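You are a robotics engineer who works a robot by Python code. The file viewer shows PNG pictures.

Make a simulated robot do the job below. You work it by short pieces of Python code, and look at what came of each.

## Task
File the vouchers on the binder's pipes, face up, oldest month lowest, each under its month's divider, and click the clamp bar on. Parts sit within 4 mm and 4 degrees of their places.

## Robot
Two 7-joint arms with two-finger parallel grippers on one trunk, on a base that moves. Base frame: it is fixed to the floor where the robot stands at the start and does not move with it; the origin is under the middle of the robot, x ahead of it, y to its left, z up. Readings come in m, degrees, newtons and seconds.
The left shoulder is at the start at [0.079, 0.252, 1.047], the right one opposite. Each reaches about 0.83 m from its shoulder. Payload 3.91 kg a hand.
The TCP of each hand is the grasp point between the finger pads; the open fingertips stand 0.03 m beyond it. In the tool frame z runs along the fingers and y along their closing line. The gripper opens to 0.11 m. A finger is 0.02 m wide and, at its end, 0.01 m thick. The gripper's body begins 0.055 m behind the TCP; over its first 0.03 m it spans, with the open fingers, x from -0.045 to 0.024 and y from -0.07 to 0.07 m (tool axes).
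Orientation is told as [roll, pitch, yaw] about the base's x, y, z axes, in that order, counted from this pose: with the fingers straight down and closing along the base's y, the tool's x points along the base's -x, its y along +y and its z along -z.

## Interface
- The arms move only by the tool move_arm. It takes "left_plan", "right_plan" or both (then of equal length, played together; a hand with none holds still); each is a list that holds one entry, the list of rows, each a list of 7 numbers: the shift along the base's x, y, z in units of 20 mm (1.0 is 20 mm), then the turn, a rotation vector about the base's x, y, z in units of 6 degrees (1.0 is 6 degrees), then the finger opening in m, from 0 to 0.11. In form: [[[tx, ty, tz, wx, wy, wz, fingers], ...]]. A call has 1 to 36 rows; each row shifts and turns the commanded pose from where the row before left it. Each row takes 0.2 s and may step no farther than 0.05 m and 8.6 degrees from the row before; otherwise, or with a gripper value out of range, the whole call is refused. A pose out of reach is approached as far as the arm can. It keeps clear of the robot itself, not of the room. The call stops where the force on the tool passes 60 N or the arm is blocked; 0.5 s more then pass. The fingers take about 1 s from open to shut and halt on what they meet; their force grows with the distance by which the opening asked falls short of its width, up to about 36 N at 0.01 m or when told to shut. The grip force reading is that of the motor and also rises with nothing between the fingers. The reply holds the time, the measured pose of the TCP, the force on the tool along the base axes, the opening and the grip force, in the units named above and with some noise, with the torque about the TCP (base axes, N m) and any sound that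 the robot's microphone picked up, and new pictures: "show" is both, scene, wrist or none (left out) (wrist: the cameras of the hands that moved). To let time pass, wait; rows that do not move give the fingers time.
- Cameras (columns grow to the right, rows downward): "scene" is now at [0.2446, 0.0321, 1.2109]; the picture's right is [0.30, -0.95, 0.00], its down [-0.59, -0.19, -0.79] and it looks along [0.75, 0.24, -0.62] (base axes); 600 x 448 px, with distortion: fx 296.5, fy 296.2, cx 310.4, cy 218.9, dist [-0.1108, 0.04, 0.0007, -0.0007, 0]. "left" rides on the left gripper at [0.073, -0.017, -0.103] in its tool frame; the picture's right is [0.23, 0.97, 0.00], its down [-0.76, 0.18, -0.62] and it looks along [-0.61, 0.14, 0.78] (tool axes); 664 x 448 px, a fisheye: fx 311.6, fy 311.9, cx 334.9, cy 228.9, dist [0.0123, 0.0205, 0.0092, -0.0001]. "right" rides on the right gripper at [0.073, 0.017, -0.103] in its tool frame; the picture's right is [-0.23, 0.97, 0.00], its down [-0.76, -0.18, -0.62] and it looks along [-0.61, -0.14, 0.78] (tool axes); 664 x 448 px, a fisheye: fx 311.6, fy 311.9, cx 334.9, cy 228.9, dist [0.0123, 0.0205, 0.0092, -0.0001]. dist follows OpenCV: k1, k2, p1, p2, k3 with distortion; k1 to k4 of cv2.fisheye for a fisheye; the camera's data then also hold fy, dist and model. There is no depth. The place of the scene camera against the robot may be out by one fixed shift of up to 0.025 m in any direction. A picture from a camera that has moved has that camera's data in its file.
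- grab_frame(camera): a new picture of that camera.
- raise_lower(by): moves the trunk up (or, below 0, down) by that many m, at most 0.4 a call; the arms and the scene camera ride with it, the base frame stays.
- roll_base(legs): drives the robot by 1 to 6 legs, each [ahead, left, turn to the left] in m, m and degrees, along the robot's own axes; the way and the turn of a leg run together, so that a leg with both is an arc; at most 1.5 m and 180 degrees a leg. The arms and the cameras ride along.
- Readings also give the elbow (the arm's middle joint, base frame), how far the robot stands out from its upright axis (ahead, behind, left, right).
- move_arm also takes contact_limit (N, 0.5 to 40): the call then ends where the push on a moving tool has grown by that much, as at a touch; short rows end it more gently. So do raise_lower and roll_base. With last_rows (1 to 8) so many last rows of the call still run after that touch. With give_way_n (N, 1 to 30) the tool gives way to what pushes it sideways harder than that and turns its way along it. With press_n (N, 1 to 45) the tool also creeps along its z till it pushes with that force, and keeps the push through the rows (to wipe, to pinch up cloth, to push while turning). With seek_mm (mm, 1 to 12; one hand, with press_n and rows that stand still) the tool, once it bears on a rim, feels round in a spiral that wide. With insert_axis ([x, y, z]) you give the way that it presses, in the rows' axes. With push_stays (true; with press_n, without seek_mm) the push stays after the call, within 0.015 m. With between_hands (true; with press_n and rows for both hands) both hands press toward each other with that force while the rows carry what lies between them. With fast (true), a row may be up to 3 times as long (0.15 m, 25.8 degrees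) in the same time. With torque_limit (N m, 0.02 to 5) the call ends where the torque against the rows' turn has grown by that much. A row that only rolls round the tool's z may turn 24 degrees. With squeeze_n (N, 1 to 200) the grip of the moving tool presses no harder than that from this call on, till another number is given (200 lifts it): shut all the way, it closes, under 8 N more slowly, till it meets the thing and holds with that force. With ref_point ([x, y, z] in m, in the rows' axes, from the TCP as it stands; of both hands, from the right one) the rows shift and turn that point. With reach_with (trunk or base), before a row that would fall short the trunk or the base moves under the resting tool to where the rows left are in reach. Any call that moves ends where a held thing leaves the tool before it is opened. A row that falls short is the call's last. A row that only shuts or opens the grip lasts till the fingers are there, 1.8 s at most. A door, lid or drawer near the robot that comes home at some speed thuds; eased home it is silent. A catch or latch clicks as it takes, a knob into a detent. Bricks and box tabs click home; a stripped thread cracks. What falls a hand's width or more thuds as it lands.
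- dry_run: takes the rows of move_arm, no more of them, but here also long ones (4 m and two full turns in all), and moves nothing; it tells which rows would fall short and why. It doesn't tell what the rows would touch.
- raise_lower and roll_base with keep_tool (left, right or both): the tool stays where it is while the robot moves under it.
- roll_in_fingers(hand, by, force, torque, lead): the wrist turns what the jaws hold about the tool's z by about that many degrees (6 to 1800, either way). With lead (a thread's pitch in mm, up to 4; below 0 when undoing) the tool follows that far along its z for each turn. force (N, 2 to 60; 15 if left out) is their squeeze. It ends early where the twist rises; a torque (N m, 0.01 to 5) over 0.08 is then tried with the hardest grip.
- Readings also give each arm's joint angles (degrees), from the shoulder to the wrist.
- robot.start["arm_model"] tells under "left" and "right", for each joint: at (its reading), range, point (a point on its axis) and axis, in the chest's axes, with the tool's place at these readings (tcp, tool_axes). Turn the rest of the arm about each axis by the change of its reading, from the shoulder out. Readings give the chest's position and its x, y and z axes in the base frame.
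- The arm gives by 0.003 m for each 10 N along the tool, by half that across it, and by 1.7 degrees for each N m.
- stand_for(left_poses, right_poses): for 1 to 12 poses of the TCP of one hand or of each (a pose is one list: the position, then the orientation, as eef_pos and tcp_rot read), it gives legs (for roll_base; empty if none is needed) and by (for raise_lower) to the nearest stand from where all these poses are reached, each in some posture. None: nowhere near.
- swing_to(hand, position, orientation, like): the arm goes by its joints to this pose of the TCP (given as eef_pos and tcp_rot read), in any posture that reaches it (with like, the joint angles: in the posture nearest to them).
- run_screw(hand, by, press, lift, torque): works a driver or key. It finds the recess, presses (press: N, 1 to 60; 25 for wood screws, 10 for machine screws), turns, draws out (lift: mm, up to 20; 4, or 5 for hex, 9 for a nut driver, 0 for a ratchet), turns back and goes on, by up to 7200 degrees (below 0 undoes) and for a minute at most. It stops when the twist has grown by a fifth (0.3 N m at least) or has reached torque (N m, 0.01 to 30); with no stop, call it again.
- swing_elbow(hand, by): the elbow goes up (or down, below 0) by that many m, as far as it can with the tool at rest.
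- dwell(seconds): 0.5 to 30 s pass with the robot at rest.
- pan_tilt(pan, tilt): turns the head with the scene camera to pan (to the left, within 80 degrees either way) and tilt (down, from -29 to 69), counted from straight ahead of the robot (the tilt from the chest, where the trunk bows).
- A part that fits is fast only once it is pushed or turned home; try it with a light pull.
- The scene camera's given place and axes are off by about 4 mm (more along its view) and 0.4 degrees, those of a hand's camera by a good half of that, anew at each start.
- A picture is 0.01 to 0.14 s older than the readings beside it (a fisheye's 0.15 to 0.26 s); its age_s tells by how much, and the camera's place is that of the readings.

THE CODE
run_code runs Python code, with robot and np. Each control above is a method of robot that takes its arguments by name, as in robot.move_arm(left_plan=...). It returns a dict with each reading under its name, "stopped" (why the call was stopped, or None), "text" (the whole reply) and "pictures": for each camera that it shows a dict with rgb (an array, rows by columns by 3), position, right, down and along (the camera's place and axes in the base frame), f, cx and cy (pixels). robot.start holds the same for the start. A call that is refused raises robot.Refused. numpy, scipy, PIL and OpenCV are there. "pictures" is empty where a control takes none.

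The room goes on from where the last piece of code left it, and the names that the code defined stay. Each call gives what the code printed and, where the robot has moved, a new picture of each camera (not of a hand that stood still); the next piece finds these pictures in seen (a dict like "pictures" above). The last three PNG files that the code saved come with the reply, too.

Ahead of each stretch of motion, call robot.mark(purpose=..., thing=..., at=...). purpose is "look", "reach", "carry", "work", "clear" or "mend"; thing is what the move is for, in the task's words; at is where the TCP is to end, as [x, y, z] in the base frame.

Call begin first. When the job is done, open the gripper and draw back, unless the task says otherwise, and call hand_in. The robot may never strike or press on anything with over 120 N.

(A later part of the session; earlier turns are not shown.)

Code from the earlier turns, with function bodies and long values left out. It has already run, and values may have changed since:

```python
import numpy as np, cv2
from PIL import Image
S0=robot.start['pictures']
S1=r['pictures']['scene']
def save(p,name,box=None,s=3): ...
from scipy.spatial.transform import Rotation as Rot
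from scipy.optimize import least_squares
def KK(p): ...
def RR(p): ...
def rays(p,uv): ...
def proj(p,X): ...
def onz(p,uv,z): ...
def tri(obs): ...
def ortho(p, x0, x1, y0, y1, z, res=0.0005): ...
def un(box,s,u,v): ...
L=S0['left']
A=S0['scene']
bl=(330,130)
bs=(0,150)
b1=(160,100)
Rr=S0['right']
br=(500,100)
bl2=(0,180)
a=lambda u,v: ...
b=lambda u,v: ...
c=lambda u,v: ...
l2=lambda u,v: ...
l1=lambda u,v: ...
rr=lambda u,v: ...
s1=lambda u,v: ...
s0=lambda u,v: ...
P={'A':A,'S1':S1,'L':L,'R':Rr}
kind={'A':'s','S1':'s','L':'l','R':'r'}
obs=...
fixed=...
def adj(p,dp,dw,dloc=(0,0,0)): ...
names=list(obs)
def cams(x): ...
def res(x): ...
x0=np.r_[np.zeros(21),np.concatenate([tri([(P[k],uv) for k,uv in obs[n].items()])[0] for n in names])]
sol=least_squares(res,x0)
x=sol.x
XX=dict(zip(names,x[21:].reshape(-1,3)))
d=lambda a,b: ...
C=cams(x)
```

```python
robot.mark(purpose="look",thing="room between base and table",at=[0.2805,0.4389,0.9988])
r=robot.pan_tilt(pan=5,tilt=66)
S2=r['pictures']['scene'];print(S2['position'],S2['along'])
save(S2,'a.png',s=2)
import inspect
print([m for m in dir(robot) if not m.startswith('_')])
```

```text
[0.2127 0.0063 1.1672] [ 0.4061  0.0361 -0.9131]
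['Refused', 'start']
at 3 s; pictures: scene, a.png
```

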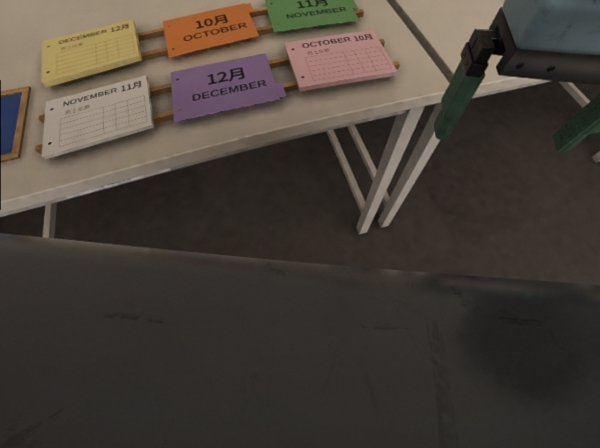

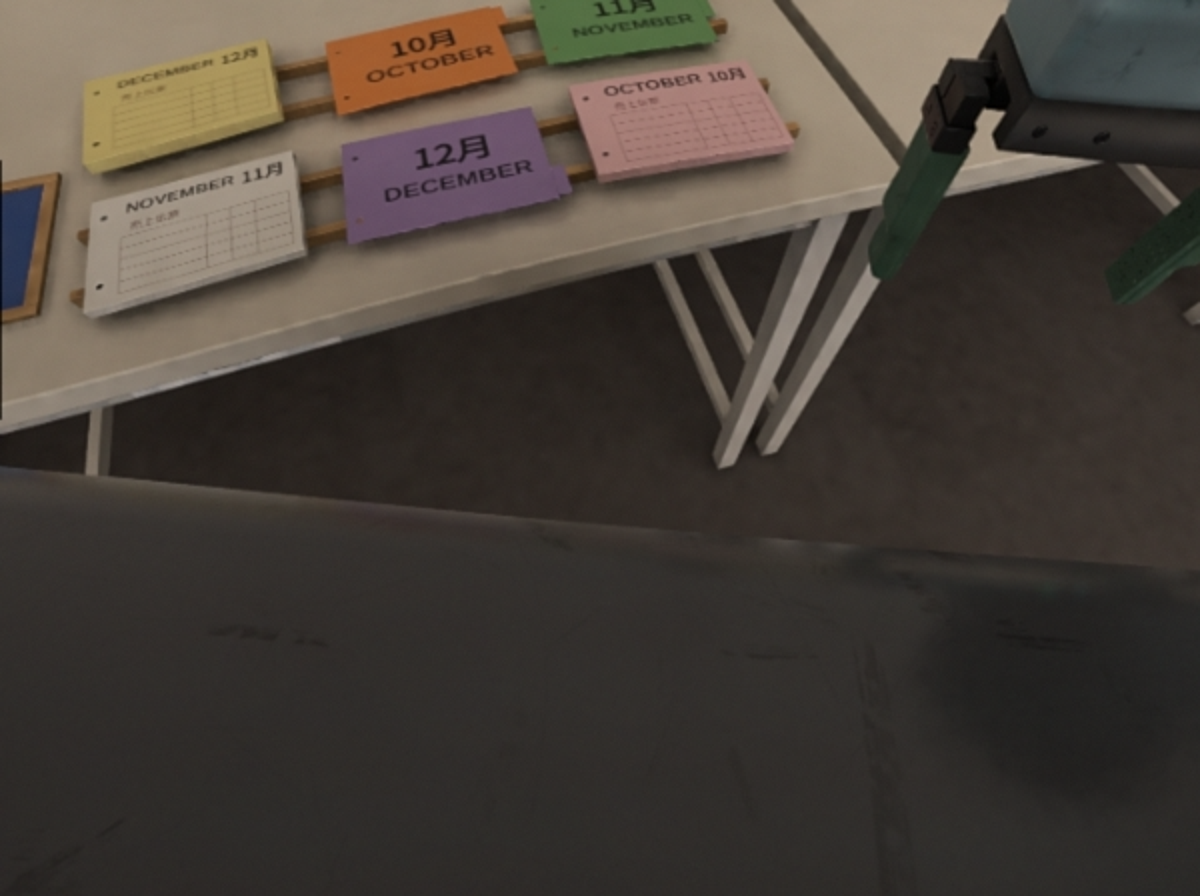

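```python
S2c=adj(S2,x[0:3],x[3:6],x[18:21])
print('right leg',onz(S2c,[(363,233)],0), 'left leg',onz(C['L'],[(478,68)],0))
e=onz(C['A'],[(509.5,289.5),(0,324.5)],.772);print(e, np.degrees(np.arctan2(e[0,0]-e[1,0],e[1,1]-e[0,1])))
TH=np.radians(20.);U=np.array([np.cos(TH),np.sin(TH),0]);V=np.array([-np.sin(TH),np.cos(TH),0]);Z=np.array([0,0,1.])
def uvz(X): X=np.array(X);return np.stack([X@U,X@V,X@Z],-1)
def W(u,v,z): return u*U+v*V+z*Z
print(uvz(e),uvz(onz(S2c,[(363,233)],0)),uvz(onz(C['L'],[(478,68)],0)))
R0=np.diag([-1.,1,-1])
def Rt(rpy): return Rot.from_euler('xyz',rpy,degrees=True).as_matrix()@R0
def rpy(R): return Rot.from_matrix(R@R0.T).as_euler('xyz',degrees=True)
def rows_to(p0,Ra,p1,Rb,g,n,rv=None):
    if rv is None: rv=Rot.from_matrix(Rb@Ra.T).as_rotvec()
    return [list((np.array(p1)-p0)/n/.02)+list(np.degrees(rv)/n/6)+[g] for i in range(n)]
st=r
def pair(c,yaw,half=.074,tilt=5):
    u=np.array([np.cos(np.radians(yaw)),np.sin(np.radians(yaw)),0])
    return (np.array(c)+half*u,Rt([0,-tilt,yaw+180])),(np.array(c)-half*u,Rt([0,-tilt,yaw]))
print(pair([.45,0,.81],20)[1][1][:,2])
for tilt in (0,8):
  for sg in (1,-1):
    (pf,Rf),(pn,Rn)=pair([.45,0.05,.81],20,tilt=tilt)
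    pl=np.array(st['left_eef_pos']);pr=np.array(st['right_eef_pos'])
    rl=rows_to(pl,None,pf,None,.09,26,rv=np.radians([0,0,200 if sg>0 else -160]))+rows_to(pf,Rt([0,0,200]),pf,Rf,.09,2)
    rq=rows_to(pr,Rt([0,0,0]),pn,Rn,.09,28)
    d=robot.dry_run(left_plan=[rl],right_plan=[rq]);print(tilt,sg,d['text'])
print(d.keys())
```

```text
right leg [[ 0.6731 -0.1724  0.    ]] left leg [[0.2264 0.9561 0.    ]]
[[ 0.6672 -0.2233  0.772 ]
 [ 0.321   0.6209  0.772 ]] 22.294917222005818
[[ 0.5505 -0.438   0.772 ]
 [ 0.514   0.4737  0.772 ]] [[ 0.5736 -0.3922  0.    ]] [[0.5398 0.821  0.    ]]
[ 0.0819  0.0298 -0.9962]
0 1 every row is in reach
0 -1 left hand would fall short: row 10, 11, 12, 13, 14, 15, 16, 17, 18, 19, 20, 21, 22, 23, 24, 25, 26 (row 10: joint 6, 7 at its end (1 is at the shoulder); short by 0.009 m and 3.0 degrees; another posture of the arm reaches the last pose; with reach_with the robot looks for a place from which the rows are in reach)
8 1 every row is in reach
8 -1 left hand would fall short: row 10, 11, 12, 13, 14, 15, 16, 17, 18, 19, 20, 21, 22, 23, 24, 25, 26 (row 10: joint 6, 7 at its end (1 is at the shoulder); short by 0.009 m and 3.0 degrees; another posture of the arm reaches the last pose; with reach_with the robot looks for a place from which the rows are in reach)
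dict_keys(['stopped', 'text', 'left hand would fall short', 'pictures'])
at 3 s; pictures: scene
```

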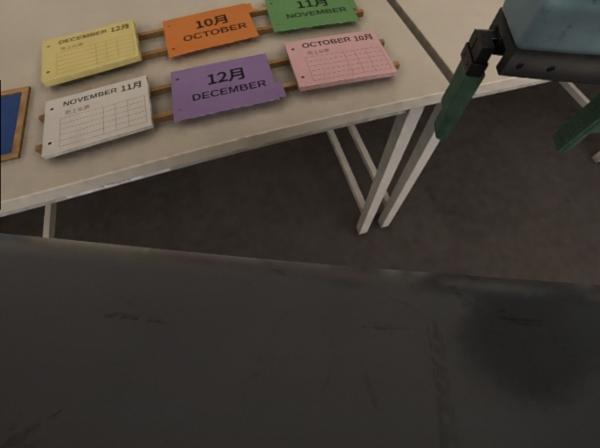

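```python
import time
TH=np.radians(22.3);U=np.array([np.cos(TH),np.sin(TH),0]);V=np.array([-np.sin(TH),np.cos(TH),0])
def opx(u,v): return np.array([1.0-v*.0008,.9-u*.0008,.8014])
for n,q in dict(pink=(1125,378),green=(1040,188),orange=(795,288),purple=(877,492),nov=(621,585),yellow=(515,380),binderR=(450,620),pipeF=(218,655),pipeN=(255,745)).items(): print(n,uvz(opx(*q)))
print(uvz(e))
def test(c,yaw,half=.074,tilt=5,n=8):
    (pf,Rf),(pn,Rn)=pair([.45,0.0,.88],yaw,half,tilt)
    rl=rows_to(pl,None,pf,None,.09,10,rv=np.radians([0,0,180+yaw]))+rows_to(pf,Rt([0,0,180+yaw]),pf,Rf,.09,1)
    rq=rows_to(pr,Rt([0,0,0]),pn,Rn,.09,11)
    m=rows_to(np.array([.45,0,.88]),Rf,c,Rf,.09,n)
    return robot.dry_run(left_plan=[rl+m],right_plan=[rq+m])['text']
t0=time.time()
for h in (.02,.05,.06): print(h,test([.45,0,.81],22,h,0))
for c_ in ([.7,0,.81],[.3,0,.81],[.45,.4,.81],[.45,-.4,.81]): print(c_,test(c_,22,n=10))
print(time.time()-t0)
```

```text
pink [ 0.6454 -0.2647  0.8014]
green [ 0.8119 -0.2595  0.8014]
orange [ 0.8122 -0.0478  0.8014]
purple [ 0.6363 -0.0465  0.8014]
nov [0.6452 0.1712 0.8014]
yellow [0.8291 0.1874 0.8014]
binderR [0.6712 0.3084 0.8014]
pipeF [0.7157 0.4907 0.8014]
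pipeN [0.6379 0.4906 0.8014]
[[ 0.5325 -0.4598  0.772 ]
 [ 0.5326  0.4527  0.772 ]]
0.02 left hand would fall short: row 10 (row 10: the arm would meet the other arm; short by 0.038 m and 16.0 degrees; another posture of the arm reaches the last pose; with reach_with the robot looks for a place from which the rows are in reach)
right hand would fall short: row 10 (row 10: the arm would meet the other arm; short by 0.011 m and 2.0 degrees; another posture of the arm reaches the last pose; with reach_with the robot looks for a place from which the rows are in reach)
0.05 every row is in reach
0.06 every row is in reach
[0.7, 0, 0.81] left hand would fall short: row 18, 19, 20, 21 (row 18: the arm is stretched; short by 0.024 m and 0.0 degrees; no clear posture reaches the last pose from here; it does with the base 0.2 m ahead and 0.0 to the left; with reach_with the robot looks for a place from which the rows are in reach)
[0.3, 0, 0.81] every row is in reach
[0.45, 0.4, 0.81] right hand would fall short: row 17, 18, 19, 20, 21 (row 17: the arm would meet the robot's body; short by 0.032 m and 0.0 degrees; no clear posture reaches the last pose from here; it does with the base 0.0 m ahead and 0.2 to the left; with reach_with the robot looks for a place from which the rows are in reach)
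[0.45, -0.4, 0.81] left hand would fall short: row 16, 17, 18, 19, 20, 21 (row 16: the arm would meet the robot's body; short by 0.026 m and 0.0 degrees; no clear posture reaches the last pose from here; it does with the base 0.0 m ahead and -0.3 to the left; with reach_with the robot looks for a place from which the rows are in reach)
6.278064489364624
at 3 s; pictures: scene
```

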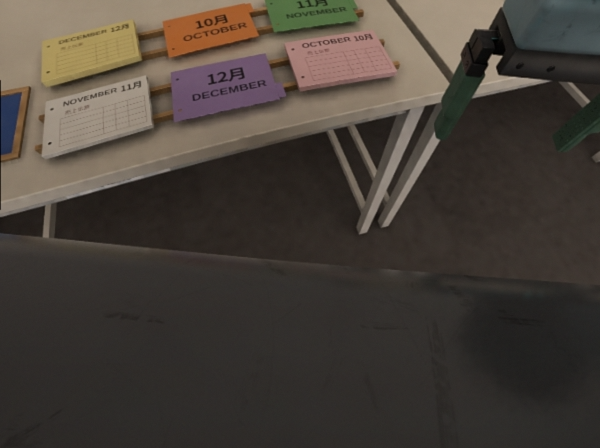

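```python
import re
def lat(xc,yaw,sg,z=.80,tilt=0,half=.074):
    (pf,Rf),(pn,Rn)=pair([.45,0.0,.88],yaw,half,tilt)
    rl=rows_to(pl,None,pf,None,.09,10,rv=np.radians([0,0,180+yaw]))+rows_to(pf,Rt([0,0,180+yaw]),pf,Rf,.09,1)
    rq=rows_to(pr,Rt([0,0,0]),pn,Rn,.09,11)
    m=rows_to(np.array([.45,0,.88]),Rf,[xc,0.04,z],Rf,.09,4)+[[0,sg*1,0,0,0,0,.09]]*20
    t=robot.dry_run(left_plan=[rl+m],right_plan=[rq+m])['text']
    f=re.findall(r'(\w+) hand would fall short: row (\d+).*?: ([^;]*);',t)
    f=min(f,key=lambda a:int(a[1]))
    return round(0.04+sg*.02*(int(f[1])-16),2),f[0],f[2]
for yaw in (22,0):
  for xc in (.36,.42,.48,.54,.58,.62):
    print(yaw,xc,lat(xc,yaw,1),lat(xc,yaw,-1))
```

```text
22 0.36 (0.2, 'right', "the arm would meet the robot's body") (-0.08, 'right', 'joint 4 at its end (1 is at the shoulder)')
22 0.42 (0.2, 'right', "the arm would meet the robot's body") (-0.18, 'left', "the arm would meet the robot's body")
22 0.48 (0.2, 'right', "the arm would meet the robot's body") (-0.16, 'left', "the arm would meet the robot's body")
22 0.54 (0.18, 'right', "the arm would meet the robot's body") (-0.1, 'left', "the arm would meet the robot's body")
22 0.58 (0.18, 'right', "the arm would meet the robot's body") (-0.06, 'left', "the arm would meet the robot's body")
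22 0.62 (0.16, 'right', "the arm would meet the robot's body") (0.02, 'left', 'the arm is stretched')
0 0.36 (0.16, 'right', "the arm would meet the robot's body") (-0.1, 'right', 'joint 4 at its end (1 is at the shoulder)')
0 0.42 (0.18, 'right', "the arm would meet the robot's body") (-0.16, 'left', "the arm would meet the robot's body")
0 0.48 (0.18, 'right', "the arm would meet the robot's body") (-0.12, 'left', "the arm would meet the robot's body")
0 0.54 (0.16, 'right', "the arm would meet the robot's body") (-0.08, 'left', "the arm would meet the robot's body")
0 0.58 (0.14, 'right', "the arm would meet the robot's body") (-0.02, 'left', "the arm would meet the robot's body")
0 0.62 (0.02, 'left', 'the arm would meet the other arm') (0.06, 'left', 'the arm would meet the other arm')
at 3 s; pictures: scene
```

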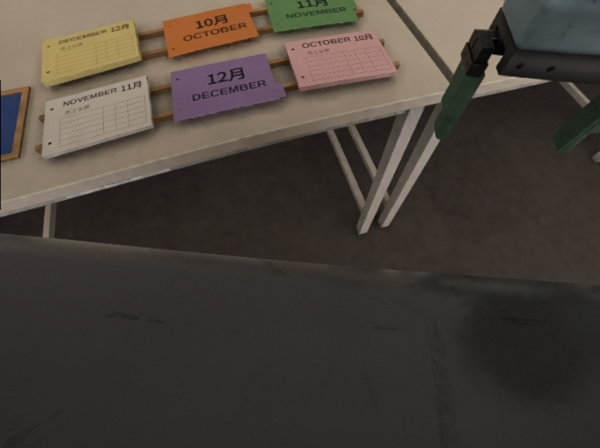

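```python
LOG=[]
def upd(r,show=True):
    global st
    st=r
    if show:
        print('t',r.get('t'),'stopped:',r['stopped'])
        for h in ('left','right'):
            if h+'_eef_pos' in r: print(h,r[h+'_eef_pos'],r[h+'_tcp_rot'],'uvz',uvz(r[h+'_eef_pos']),'F',np.round(uvz(r[h+'_contact_force']),1),'T',np.round(uvz(r[h+'_ft_torque']),2),'g',r[h+'_grip_width'],r[h+'_grip_force'])
        known=('t:','left_eef','left_tcp','left_contact_force:','left_ft','left_grip','left_joint','left_elbow','right_eef','right_tcp','right_contact_force:','right_ft','right_grip','right_joint','right_elbow','trunk travel','stands out','chest axes','head pan')
        for ln in r['text'].split('\n'):
            if not ln.startswith(known): print('  ',ln)
    return r
def pose(h): return np.array(st[h+'_eef_pos']),Rt(st[h+'_tcp_rot'])
def ease(n,k=3):
    w=np.minimum(np.minimum(np.arange(1,n+1),np.arange(n,0,-1))-.4,k).astype(float);return np.r_[0,np.cumsum(w)/w.sum()]
def mkrows(ps,Rs,gs):
    return [[float(a) for a in list((ps[i+1]-ps[i])/.02)+list(np.degrees(Rot.from_matrix(Rs[i+1]@Rs[i].T).as_rotvec())/6)+[gs[i+1]]] for i in range(len(ps)-1)]
def snap(tag,cs=('left','right','scene')):
    o={}
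    for c_ in cs:
        q=robot.grab_frame(camera=c_); o[c_]=q['pictures'][c_]
    o['st']=st; PICS[tag]=o; return o
PICS={}
G=.06;TILT=3
cp=W(.645,-.265,.885);print(cp)
c0=cp-np.array([.16,0,0])
(pf,Rf),(pn,Rn)=pair(c0,19,.098,TILT)
s=ease(29)
pl,_=pose('left');pr,_=pose('right')
rl=mkrows([pl+(pf-pl)*t for t in s],[Rt([0,-TILT*t,199*t]) for t in s],[.11+(G-.11)*min(1,t*3) for t in s])
rq=mkrows([pr+(pn-pr)*t for t in s],[Rt([0,-TILT*t,19*t]) for t in s],[.11+(G-.11)*min(1,t*3) for t in s])
t=robot.dry_run(left_plan=[rl],right_plan=[rq])['text'];print(t)
if t.startswith('every'):
    robot.mark(purpose="reach",thing="October vouchers",at=list(pf+[.16,0,0]))
    upd(robot.move_arm(left_plan=[rl],right_plan=[rq]))
    snap('p0');print(st['left_joint angles'],st['right_joint angles'],st['stands out'],st['left_elbow'],st['right_elbow'])
```

```text
[ 0.6973 -0.0004  0.885 ]
every row is in reach
t 9.2 stopped: None
left [0.6288, 0.0301, 0.8849] [-0.1, -2.7, -160.8] uvz [ 0.5932 -0.2108  0.8849] F [ 0.3 -0.2  0.8] T [ 0.01 -0.02 -0.01] g 0.0608 0.1
right [0.4434, -0.0349, 0.8859] [-0.2, -3.0, 19.0] uvz [ 0.397  -0.2005  0.8859] F [ 0.6 -0.2  0. ] T [-0.02 -0.03 -0.01] g 0.0611 0.1
   left joints allow a turn about the tool's z of: [240.0, -100.0]
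   right joints allow a turn about the tool's z of: [280.0, -60.0]
   robot x, y, heading: [0.0032, -0.0022, 0.3]
   chest position: [0.0633, -0.0014, 1.0581]
[124.1, 3.5, -86.0, 52.2, -89.1, 95.0, 68.1] [122.4, 20.9, -84.1, 110.3, -91.5, 94.6, -110.0] [0.725, 0.314, 0.315, 0.401] [0.4116, 0.2443, 1.0558] [0.3972, -0.3439, 1.0465]
at 9 s; pictures: scene, right, left
```

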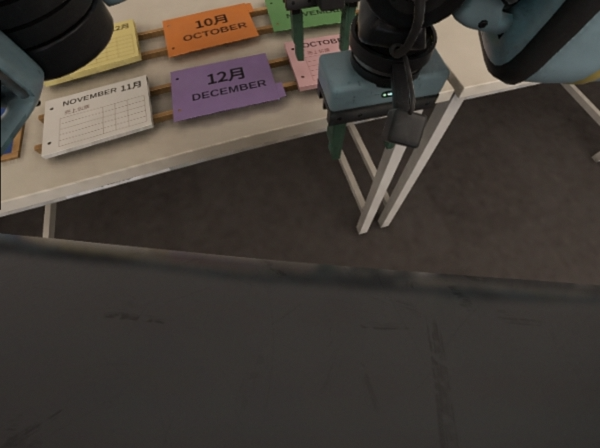

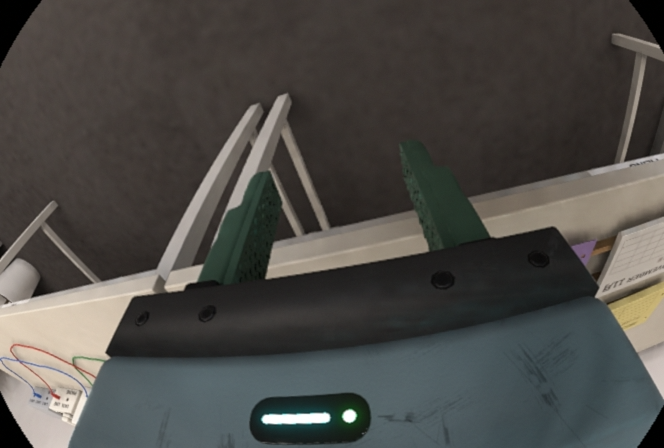

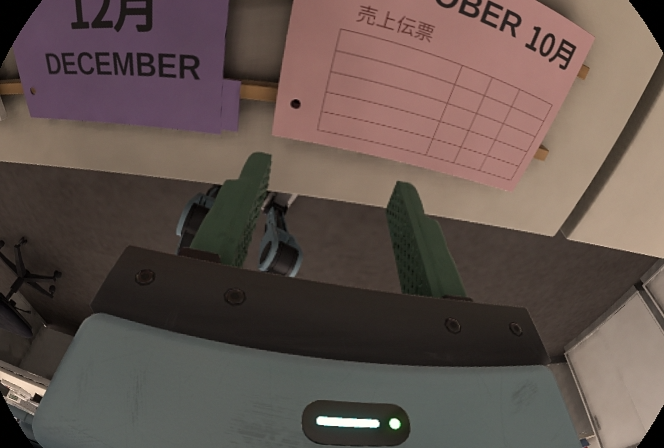

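```python
L1=PICS['p0']['left'];R1=PICS['p0']['right']
save(L1,'a.png',(140,150,360,310),6)
save(L1,'b.png',(0,0,340,170),4.5)
save(L1,'c.png',(420,0,664,260),4)
print(onz(L1,[(278,240),(195,200),(280,200),(290,195)],0.1))
print(onz(L1,[(278,240),(195,200),(280,200),(290,195)],0.0))
```

```text
[[-0.1364 -0.1763  0.1   ]
 [-0.1283  0.1832  0.1   ]
 [ 0.0444 -0.098   0.1   ]
 [ 0.0828 -0.1186  0.1   ]]
[[-0.2306 -0.2044 -0.    ]
 [-0.2216  0.1958  0.    ]
 [-0.0293 -0.1172  0.    ]
 [ 0.0134 -0.1401  0.    ]]
at 9 s; pictures: a.png, b.png, c.png
```

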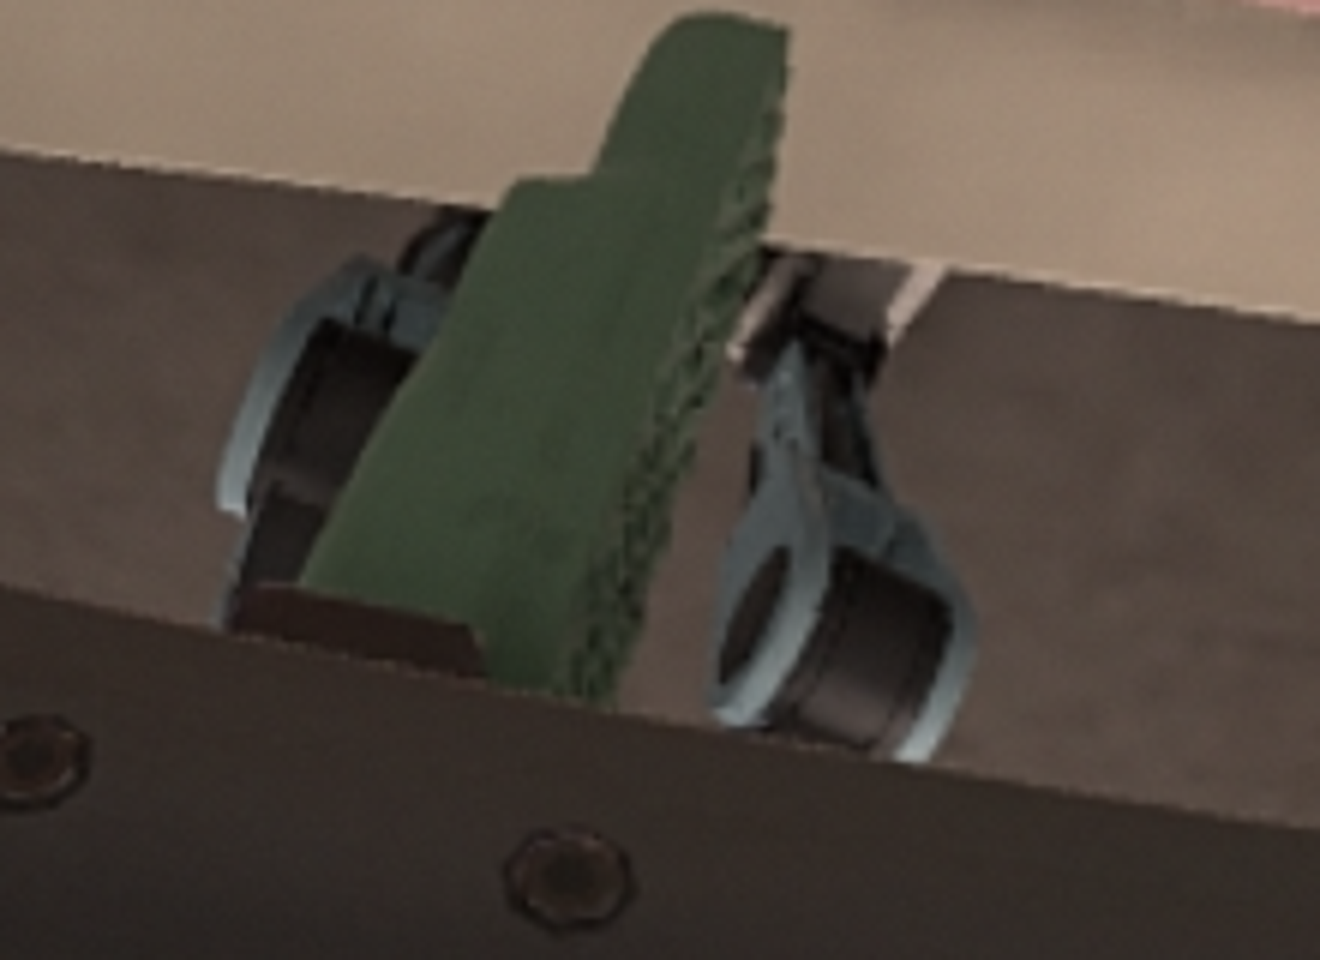

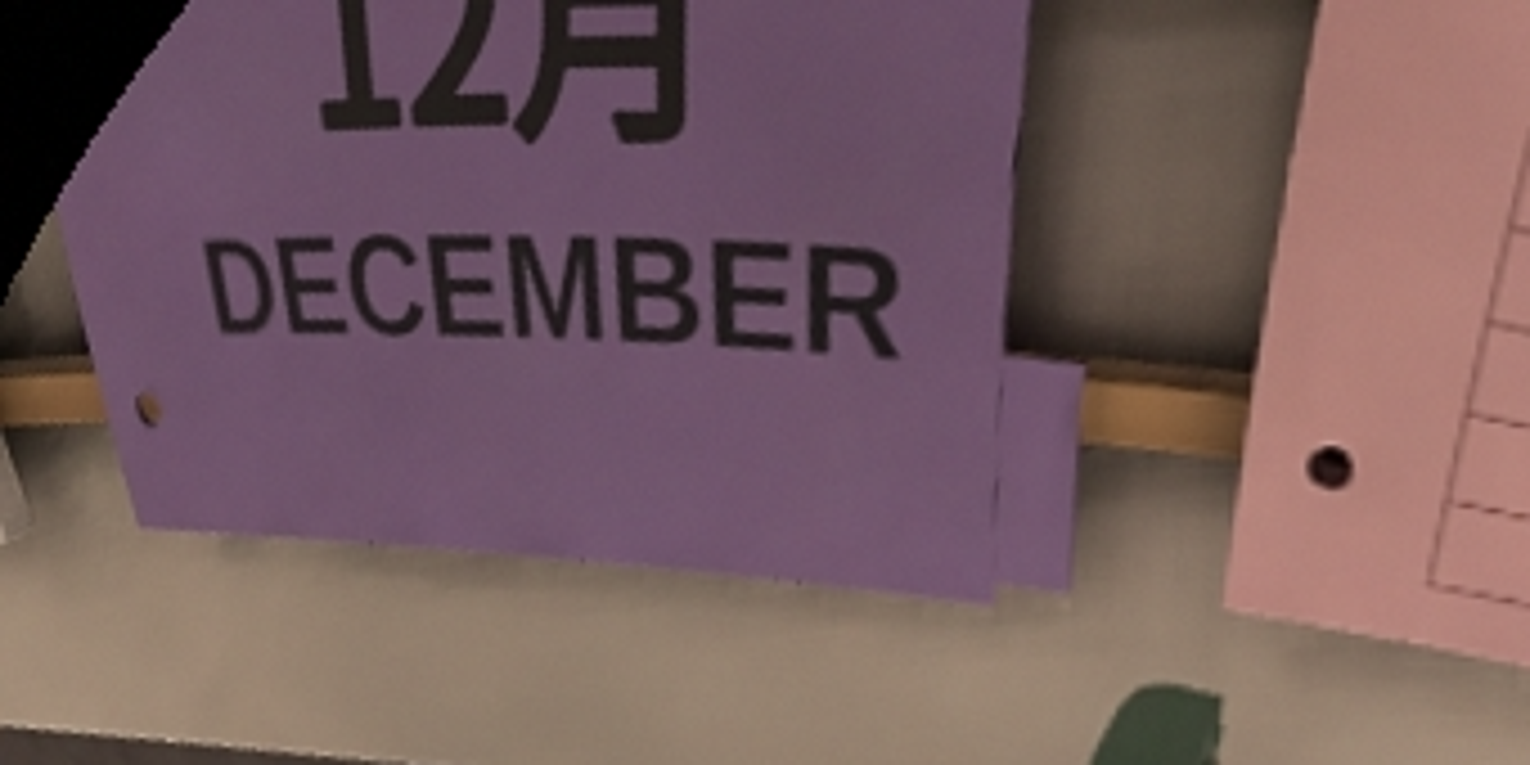

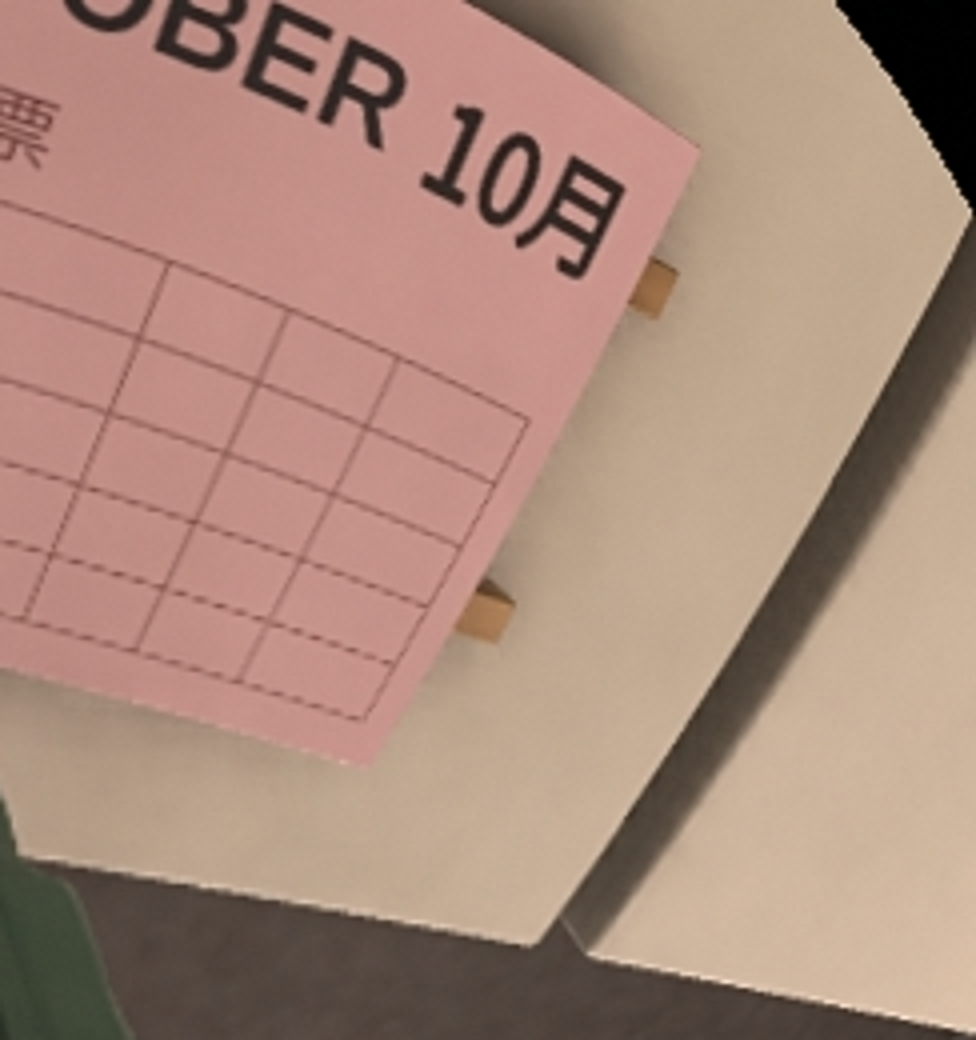

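```python
P['L1']=L1;kind['L1']='l';P['S2']=S2;kind['S2']='s'
lb=lambda u,v:un((0,0),4.5,u,v); lc=lambda u,v:un((420,0),4,u,v); s2=lambda u,v:un((0,0),2,u,v)
def add(n,**k): obs.setdefault(n,{}).update(k)
add('ph0',L1=lb(148,409),S2=s2(360,220));add('ph1',S2=s2(356.5,159.5));add('pNL',L1=lb(141,526),S2=s2(347,243));add('pNR',L1=lb(993,604),A=c(233,538),S1=a(1106,858))
add('pinkh0',L1=lb(1330,467),S2=s2(606,154));add('pinkh1',S2=s2(586,98.5));add('pinkNL',L1=lb(1224,606));add('pinkNR',L1=lc(369,768));add('pinkFR',L1=lc(701,146),A=c(697,268));add('tabNR',L1=lc(536,947))
add('novh0',S2=s2(99.5,286.5));add('novh1',S2=s2(104,218));add('oh0',S2=s2(347,98))
add('railN',L1=lc(499,644),A=c(820,438));add('railF',L1=lc(657,320),A=c(749,321))
def BA(show=True):
    global x,XX,C,names
    names=[n for n in obs if len(obs[n])>1]
    x0=np.r_[x[:21],np.concatenate([tri([(P[k],uv) for k,uv in obs[n].items()])[0] for n in names])]
    sol=least_squares(res,x0,loss='soft_l1',f_scale=1.5,x_scale=.001);x=sol.x
    XX=dict(zip(names,x[21:].reshape(-1,3)));C=cams(x)
    print(x[:21].reshape(-1,3),sol.cost)
    if show:
        for n in names: print(n,uvz(XX[n]),{k:tuple(np.round(proj(C[k],XX[n])[0]-uv,1).tolist()) for k,uv in obs[n].items()})
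BA()
dd=lambda a,b:np.linalg.norm(XX[a]-XX[b])
print(dd('pNL','pNR'),dd('pinkNL','pinkNR'),dd('pinkNR','pinkFR'),dd('ph0','ph1'))
```

```text
[[-0.0081  0.0052 -0.0053]
 [ 0.0008 -0.0018 -0.0004]
 [ 0.0036 -0.0028  0.0007]
 [ 0.0009  0.0001 -0.0008]
 [-0.0013 -0.003   0.0018]
 [-0.0002  0.0016  0.0015]
 [ 0.0022  0.0017 -0.0017]] 22.79347933681482
frameNR [0.6059 0.3131 0.787 ] {'L': (0.1, 0.7), 'A': (-0.7, 0.6), 'S1': (0.7, 1.0)}
frameFR [0.7826 0.3173 0.7843] {'A': (0.1, 0.3), 'S1': (0.0, -0.3)}
novh0 [0.5994 0.2496 0.8044] {'L': (0.0, -0.5), 'A': (0.1, -0.1), 'S1': (0.0, -0.2), 'S2': (-0.0, -0.2)}
novh1 [0.6756 0.2507 0.8065] {'A': (0.1, -0.1), 'S1': (0.0, 0.0), 'S2': (-0.1, 0.1)}
novNL [0.5769 0.2608 0.8023] {'L': (0.0, -0.1), 'A': (-0.0, -0.1), 'S1': (0.1, -0.1)}
novNR [0.5858 0.081  0.8018] {'L': (0.1, -0.1), 'A': (-0.6, -0.4), 'S1': (0.4, 0.5)}
novFR [0.7103 0.0868 0.8028] {'A': (-0.1, -0.2), 'S1': (-0.0, 0.2)}
novFL [0.6834 0.2547 0.8182] {'A': (0.0, 0.0), 'S1': (0.0, -0.0)}
ph0 [0.6075 0.0353 0.7951] {'R': (0.0, 0.1), 'A': (0.2, 0.0), 'S1': (-0.1, 0.1), 'L1': (-0.1, -0.0), 'S2': (0.1, 0.2)}
ph1 [0.6852 0.0323 0.7963] {'R': (-0.2, -0.1), 'A': (0.2, 0.4), 'S1': (0.1, 0.0), 'S2': (-0.6, -0.3)}
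pNL [0.5845 0.0475 0.7947] {'R': (-0.1, 0.2), 'A': (-0.1, -0.1), 'S1': (-0.2, -0.0), 'L1': (-0.3, 0.0), 'S2': (0.7, 0.4)}
pFL [0.7086 0.0432 0.7963] {'R': (0.0, 0.0), 'A': (0.1, 0.2), 'S1': (-0.0, -0.1)}
oh0 [0.7808 0.0331 0.7948] {'R': (-0.0, -0.1), 'A': (0.2, -0.0), 'S1': (-0.2, 0.1), 'S2': (-0.0, -0.2)}
oh1 [0.8613 0.0356 0.7952] {'R': (-0.0, -0.0), 'S1': (0.0, -0.0)}
oNL [0.754  0.0432 0.7972] {'R': (0.1, 0.1), 'A': (0.1, -0.1), 'S1': (-0.2, 0.2)}
oFL [0.881  0.0477 0.7965] {'R': (0.0, -0.2), 'A': (0.3, -0.0), 'S1': (-0.1, -0.2)}
pinkNR [ 0.5779 -0.3503  0.803 ] {'L': (-0.0, 0.4), 'A': (-0.0, 0.3), 'L1': (0.0, -0.0)}
pinkNL [ 0.5871 -0.17    0.8038] {'L': (0.2, -0.4), 'A': (-0.2, -0.4), 'S1': (0.6, 0.3), 'L1': (-0.2, -0.0)}
pinkh0 [ 0.6095 -0.1828  0.8034] {'A': (0.1, -0.0), 'S1': (-0.5, -0.1), 'L1': (0.2, 0.1), 'S2': (-0.2, -0.2)}
pinkh1 [ 0.6903 -0.1873  0.8021] {'A': (0.1, 0.0), 'S1': (0.0, -0.1), 'S2': (-0.1, 0.0)}
tabNR [ 0.5281 -0.4512  0.7807] {'L': (-0.1, -0.1), 'A': (0.1, -0.3), 'L1': (-0.1, -0.1)}
pNR [ 0.5785 -0.1327  0.7943] {'L1': (0.2, 0.1), 'A': (0.3, -0.1), 'S1': (-0.7, -0.4)}
pinkFR [ 0.7048 -0.3577  0.8021] {'L1': (-0.0, -0.0), 'A': (0.0, -0.0)}
railN [ 0.607  -0.3722  0.7941] {'L1': (-0.1, -0.1), 'A': (0.3, -0.2)}
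railF [ 0.6758 -0.371   0.7948] {'L1': (0.1, 0.0), 'A': (-0.2, 0.2)}
0.18033369554645268 0.18055129668971256 0.12712629445310092 0.0777777017338185
at 9 s; pictures: none, as the robot has not moved
```

```python
upd(robot.roll_base(legs=[[0.16,0.0,0]]))
snap('p1');print(st['stands out'])
```

```text
t 11.0 stopped: None
left [0.7918, 0.0327, 0.8839] [-0.1, -2.8, -160.6] uvz [ 0.745  -0.2702  0.8839] F [-0.8 -0.4  0.3] T [ 0.01  0.01 -0.03] g 0.0608 0.1
right [0.6066, -0.0322, 0.8859] [-0.1, -3.0, 19.3] uvz [ 0.549  -0.26    0.8859] F [ 0.5 -0.4  0.3] T [ 0.   -0.02 -0.04] g 0.0611 0.1
   robot x, y, heading: [0.162, -0.0015, 0.5]
   chest position: [0.2239, 0.0023, 1.0574]
[0.726, 0.314, 0.315, 0.401]
at 11 s; pictures: scene, right, left
```

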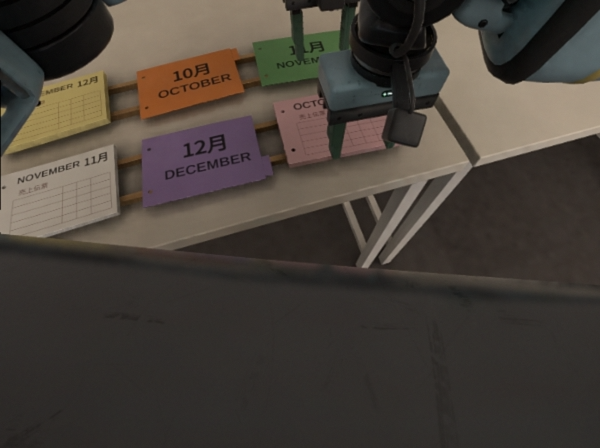

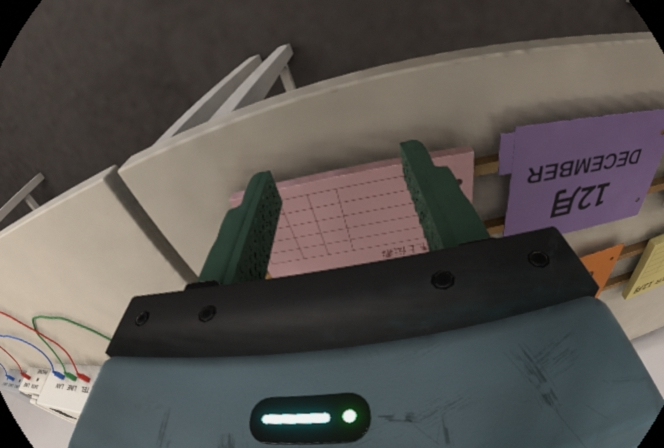

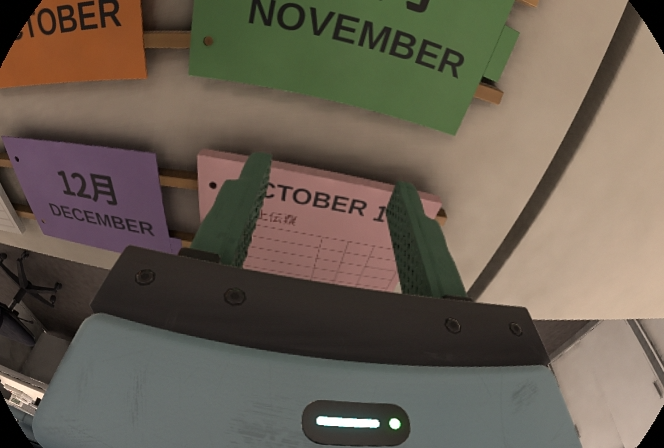

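```python
def cal(p,k):
    return adj(p,x[0:3],x[3:6],x[18:21]) if k[0]=='s' else adj(p,0,x[6:9],x[9:12]) if k[0]=='l' else adj(p,0,x[12:15],x[15:18])
def draw(p,name,box,s,pts=None,lines=None,gain=1):
    im=Image.fromarray(np.clip(p['rgb'].astype(float)*gain,0,255).astype(np.uint8)).crop(box);im=np.array(im.resize((int(im.width*s),int(im.height*s)),Image.BICUBIC))
    f=lambda X:((proj(p,X)-box[:2]+.5)*s-.5)
    if pts is not None:
        for q in f(pts):
            if np.all(np.abs(q)<1e4): cv2.circle(im,tuple(np.round(q*16).astype(int).tolist()),32,(0,255,255),-1,cv2.LINE_AA,4)
    for ln in lines or []:
        cv2.polylines(im,[np.round(f(ln)*16).astype(np.int32)],False,(255,255,0),1,cv2.LINE_AA,4)
    if name: Image.fromarray(im).save(name)
    return im
q=PICS['p1'];pts=np.array(list(XX.values()))
draw(cal(q['left'],'l'),'a.png',(0,20,300,270),5,pts)
draw(cal(q['left'],'l'),'b.png',(380,0,560,250),5,pts)
draw(cal(q['right'],'r'),'c.png',(420,90,664,310),6,pts)
```

```text
at 11 s; pictures: a.png, b.png, c.png
```

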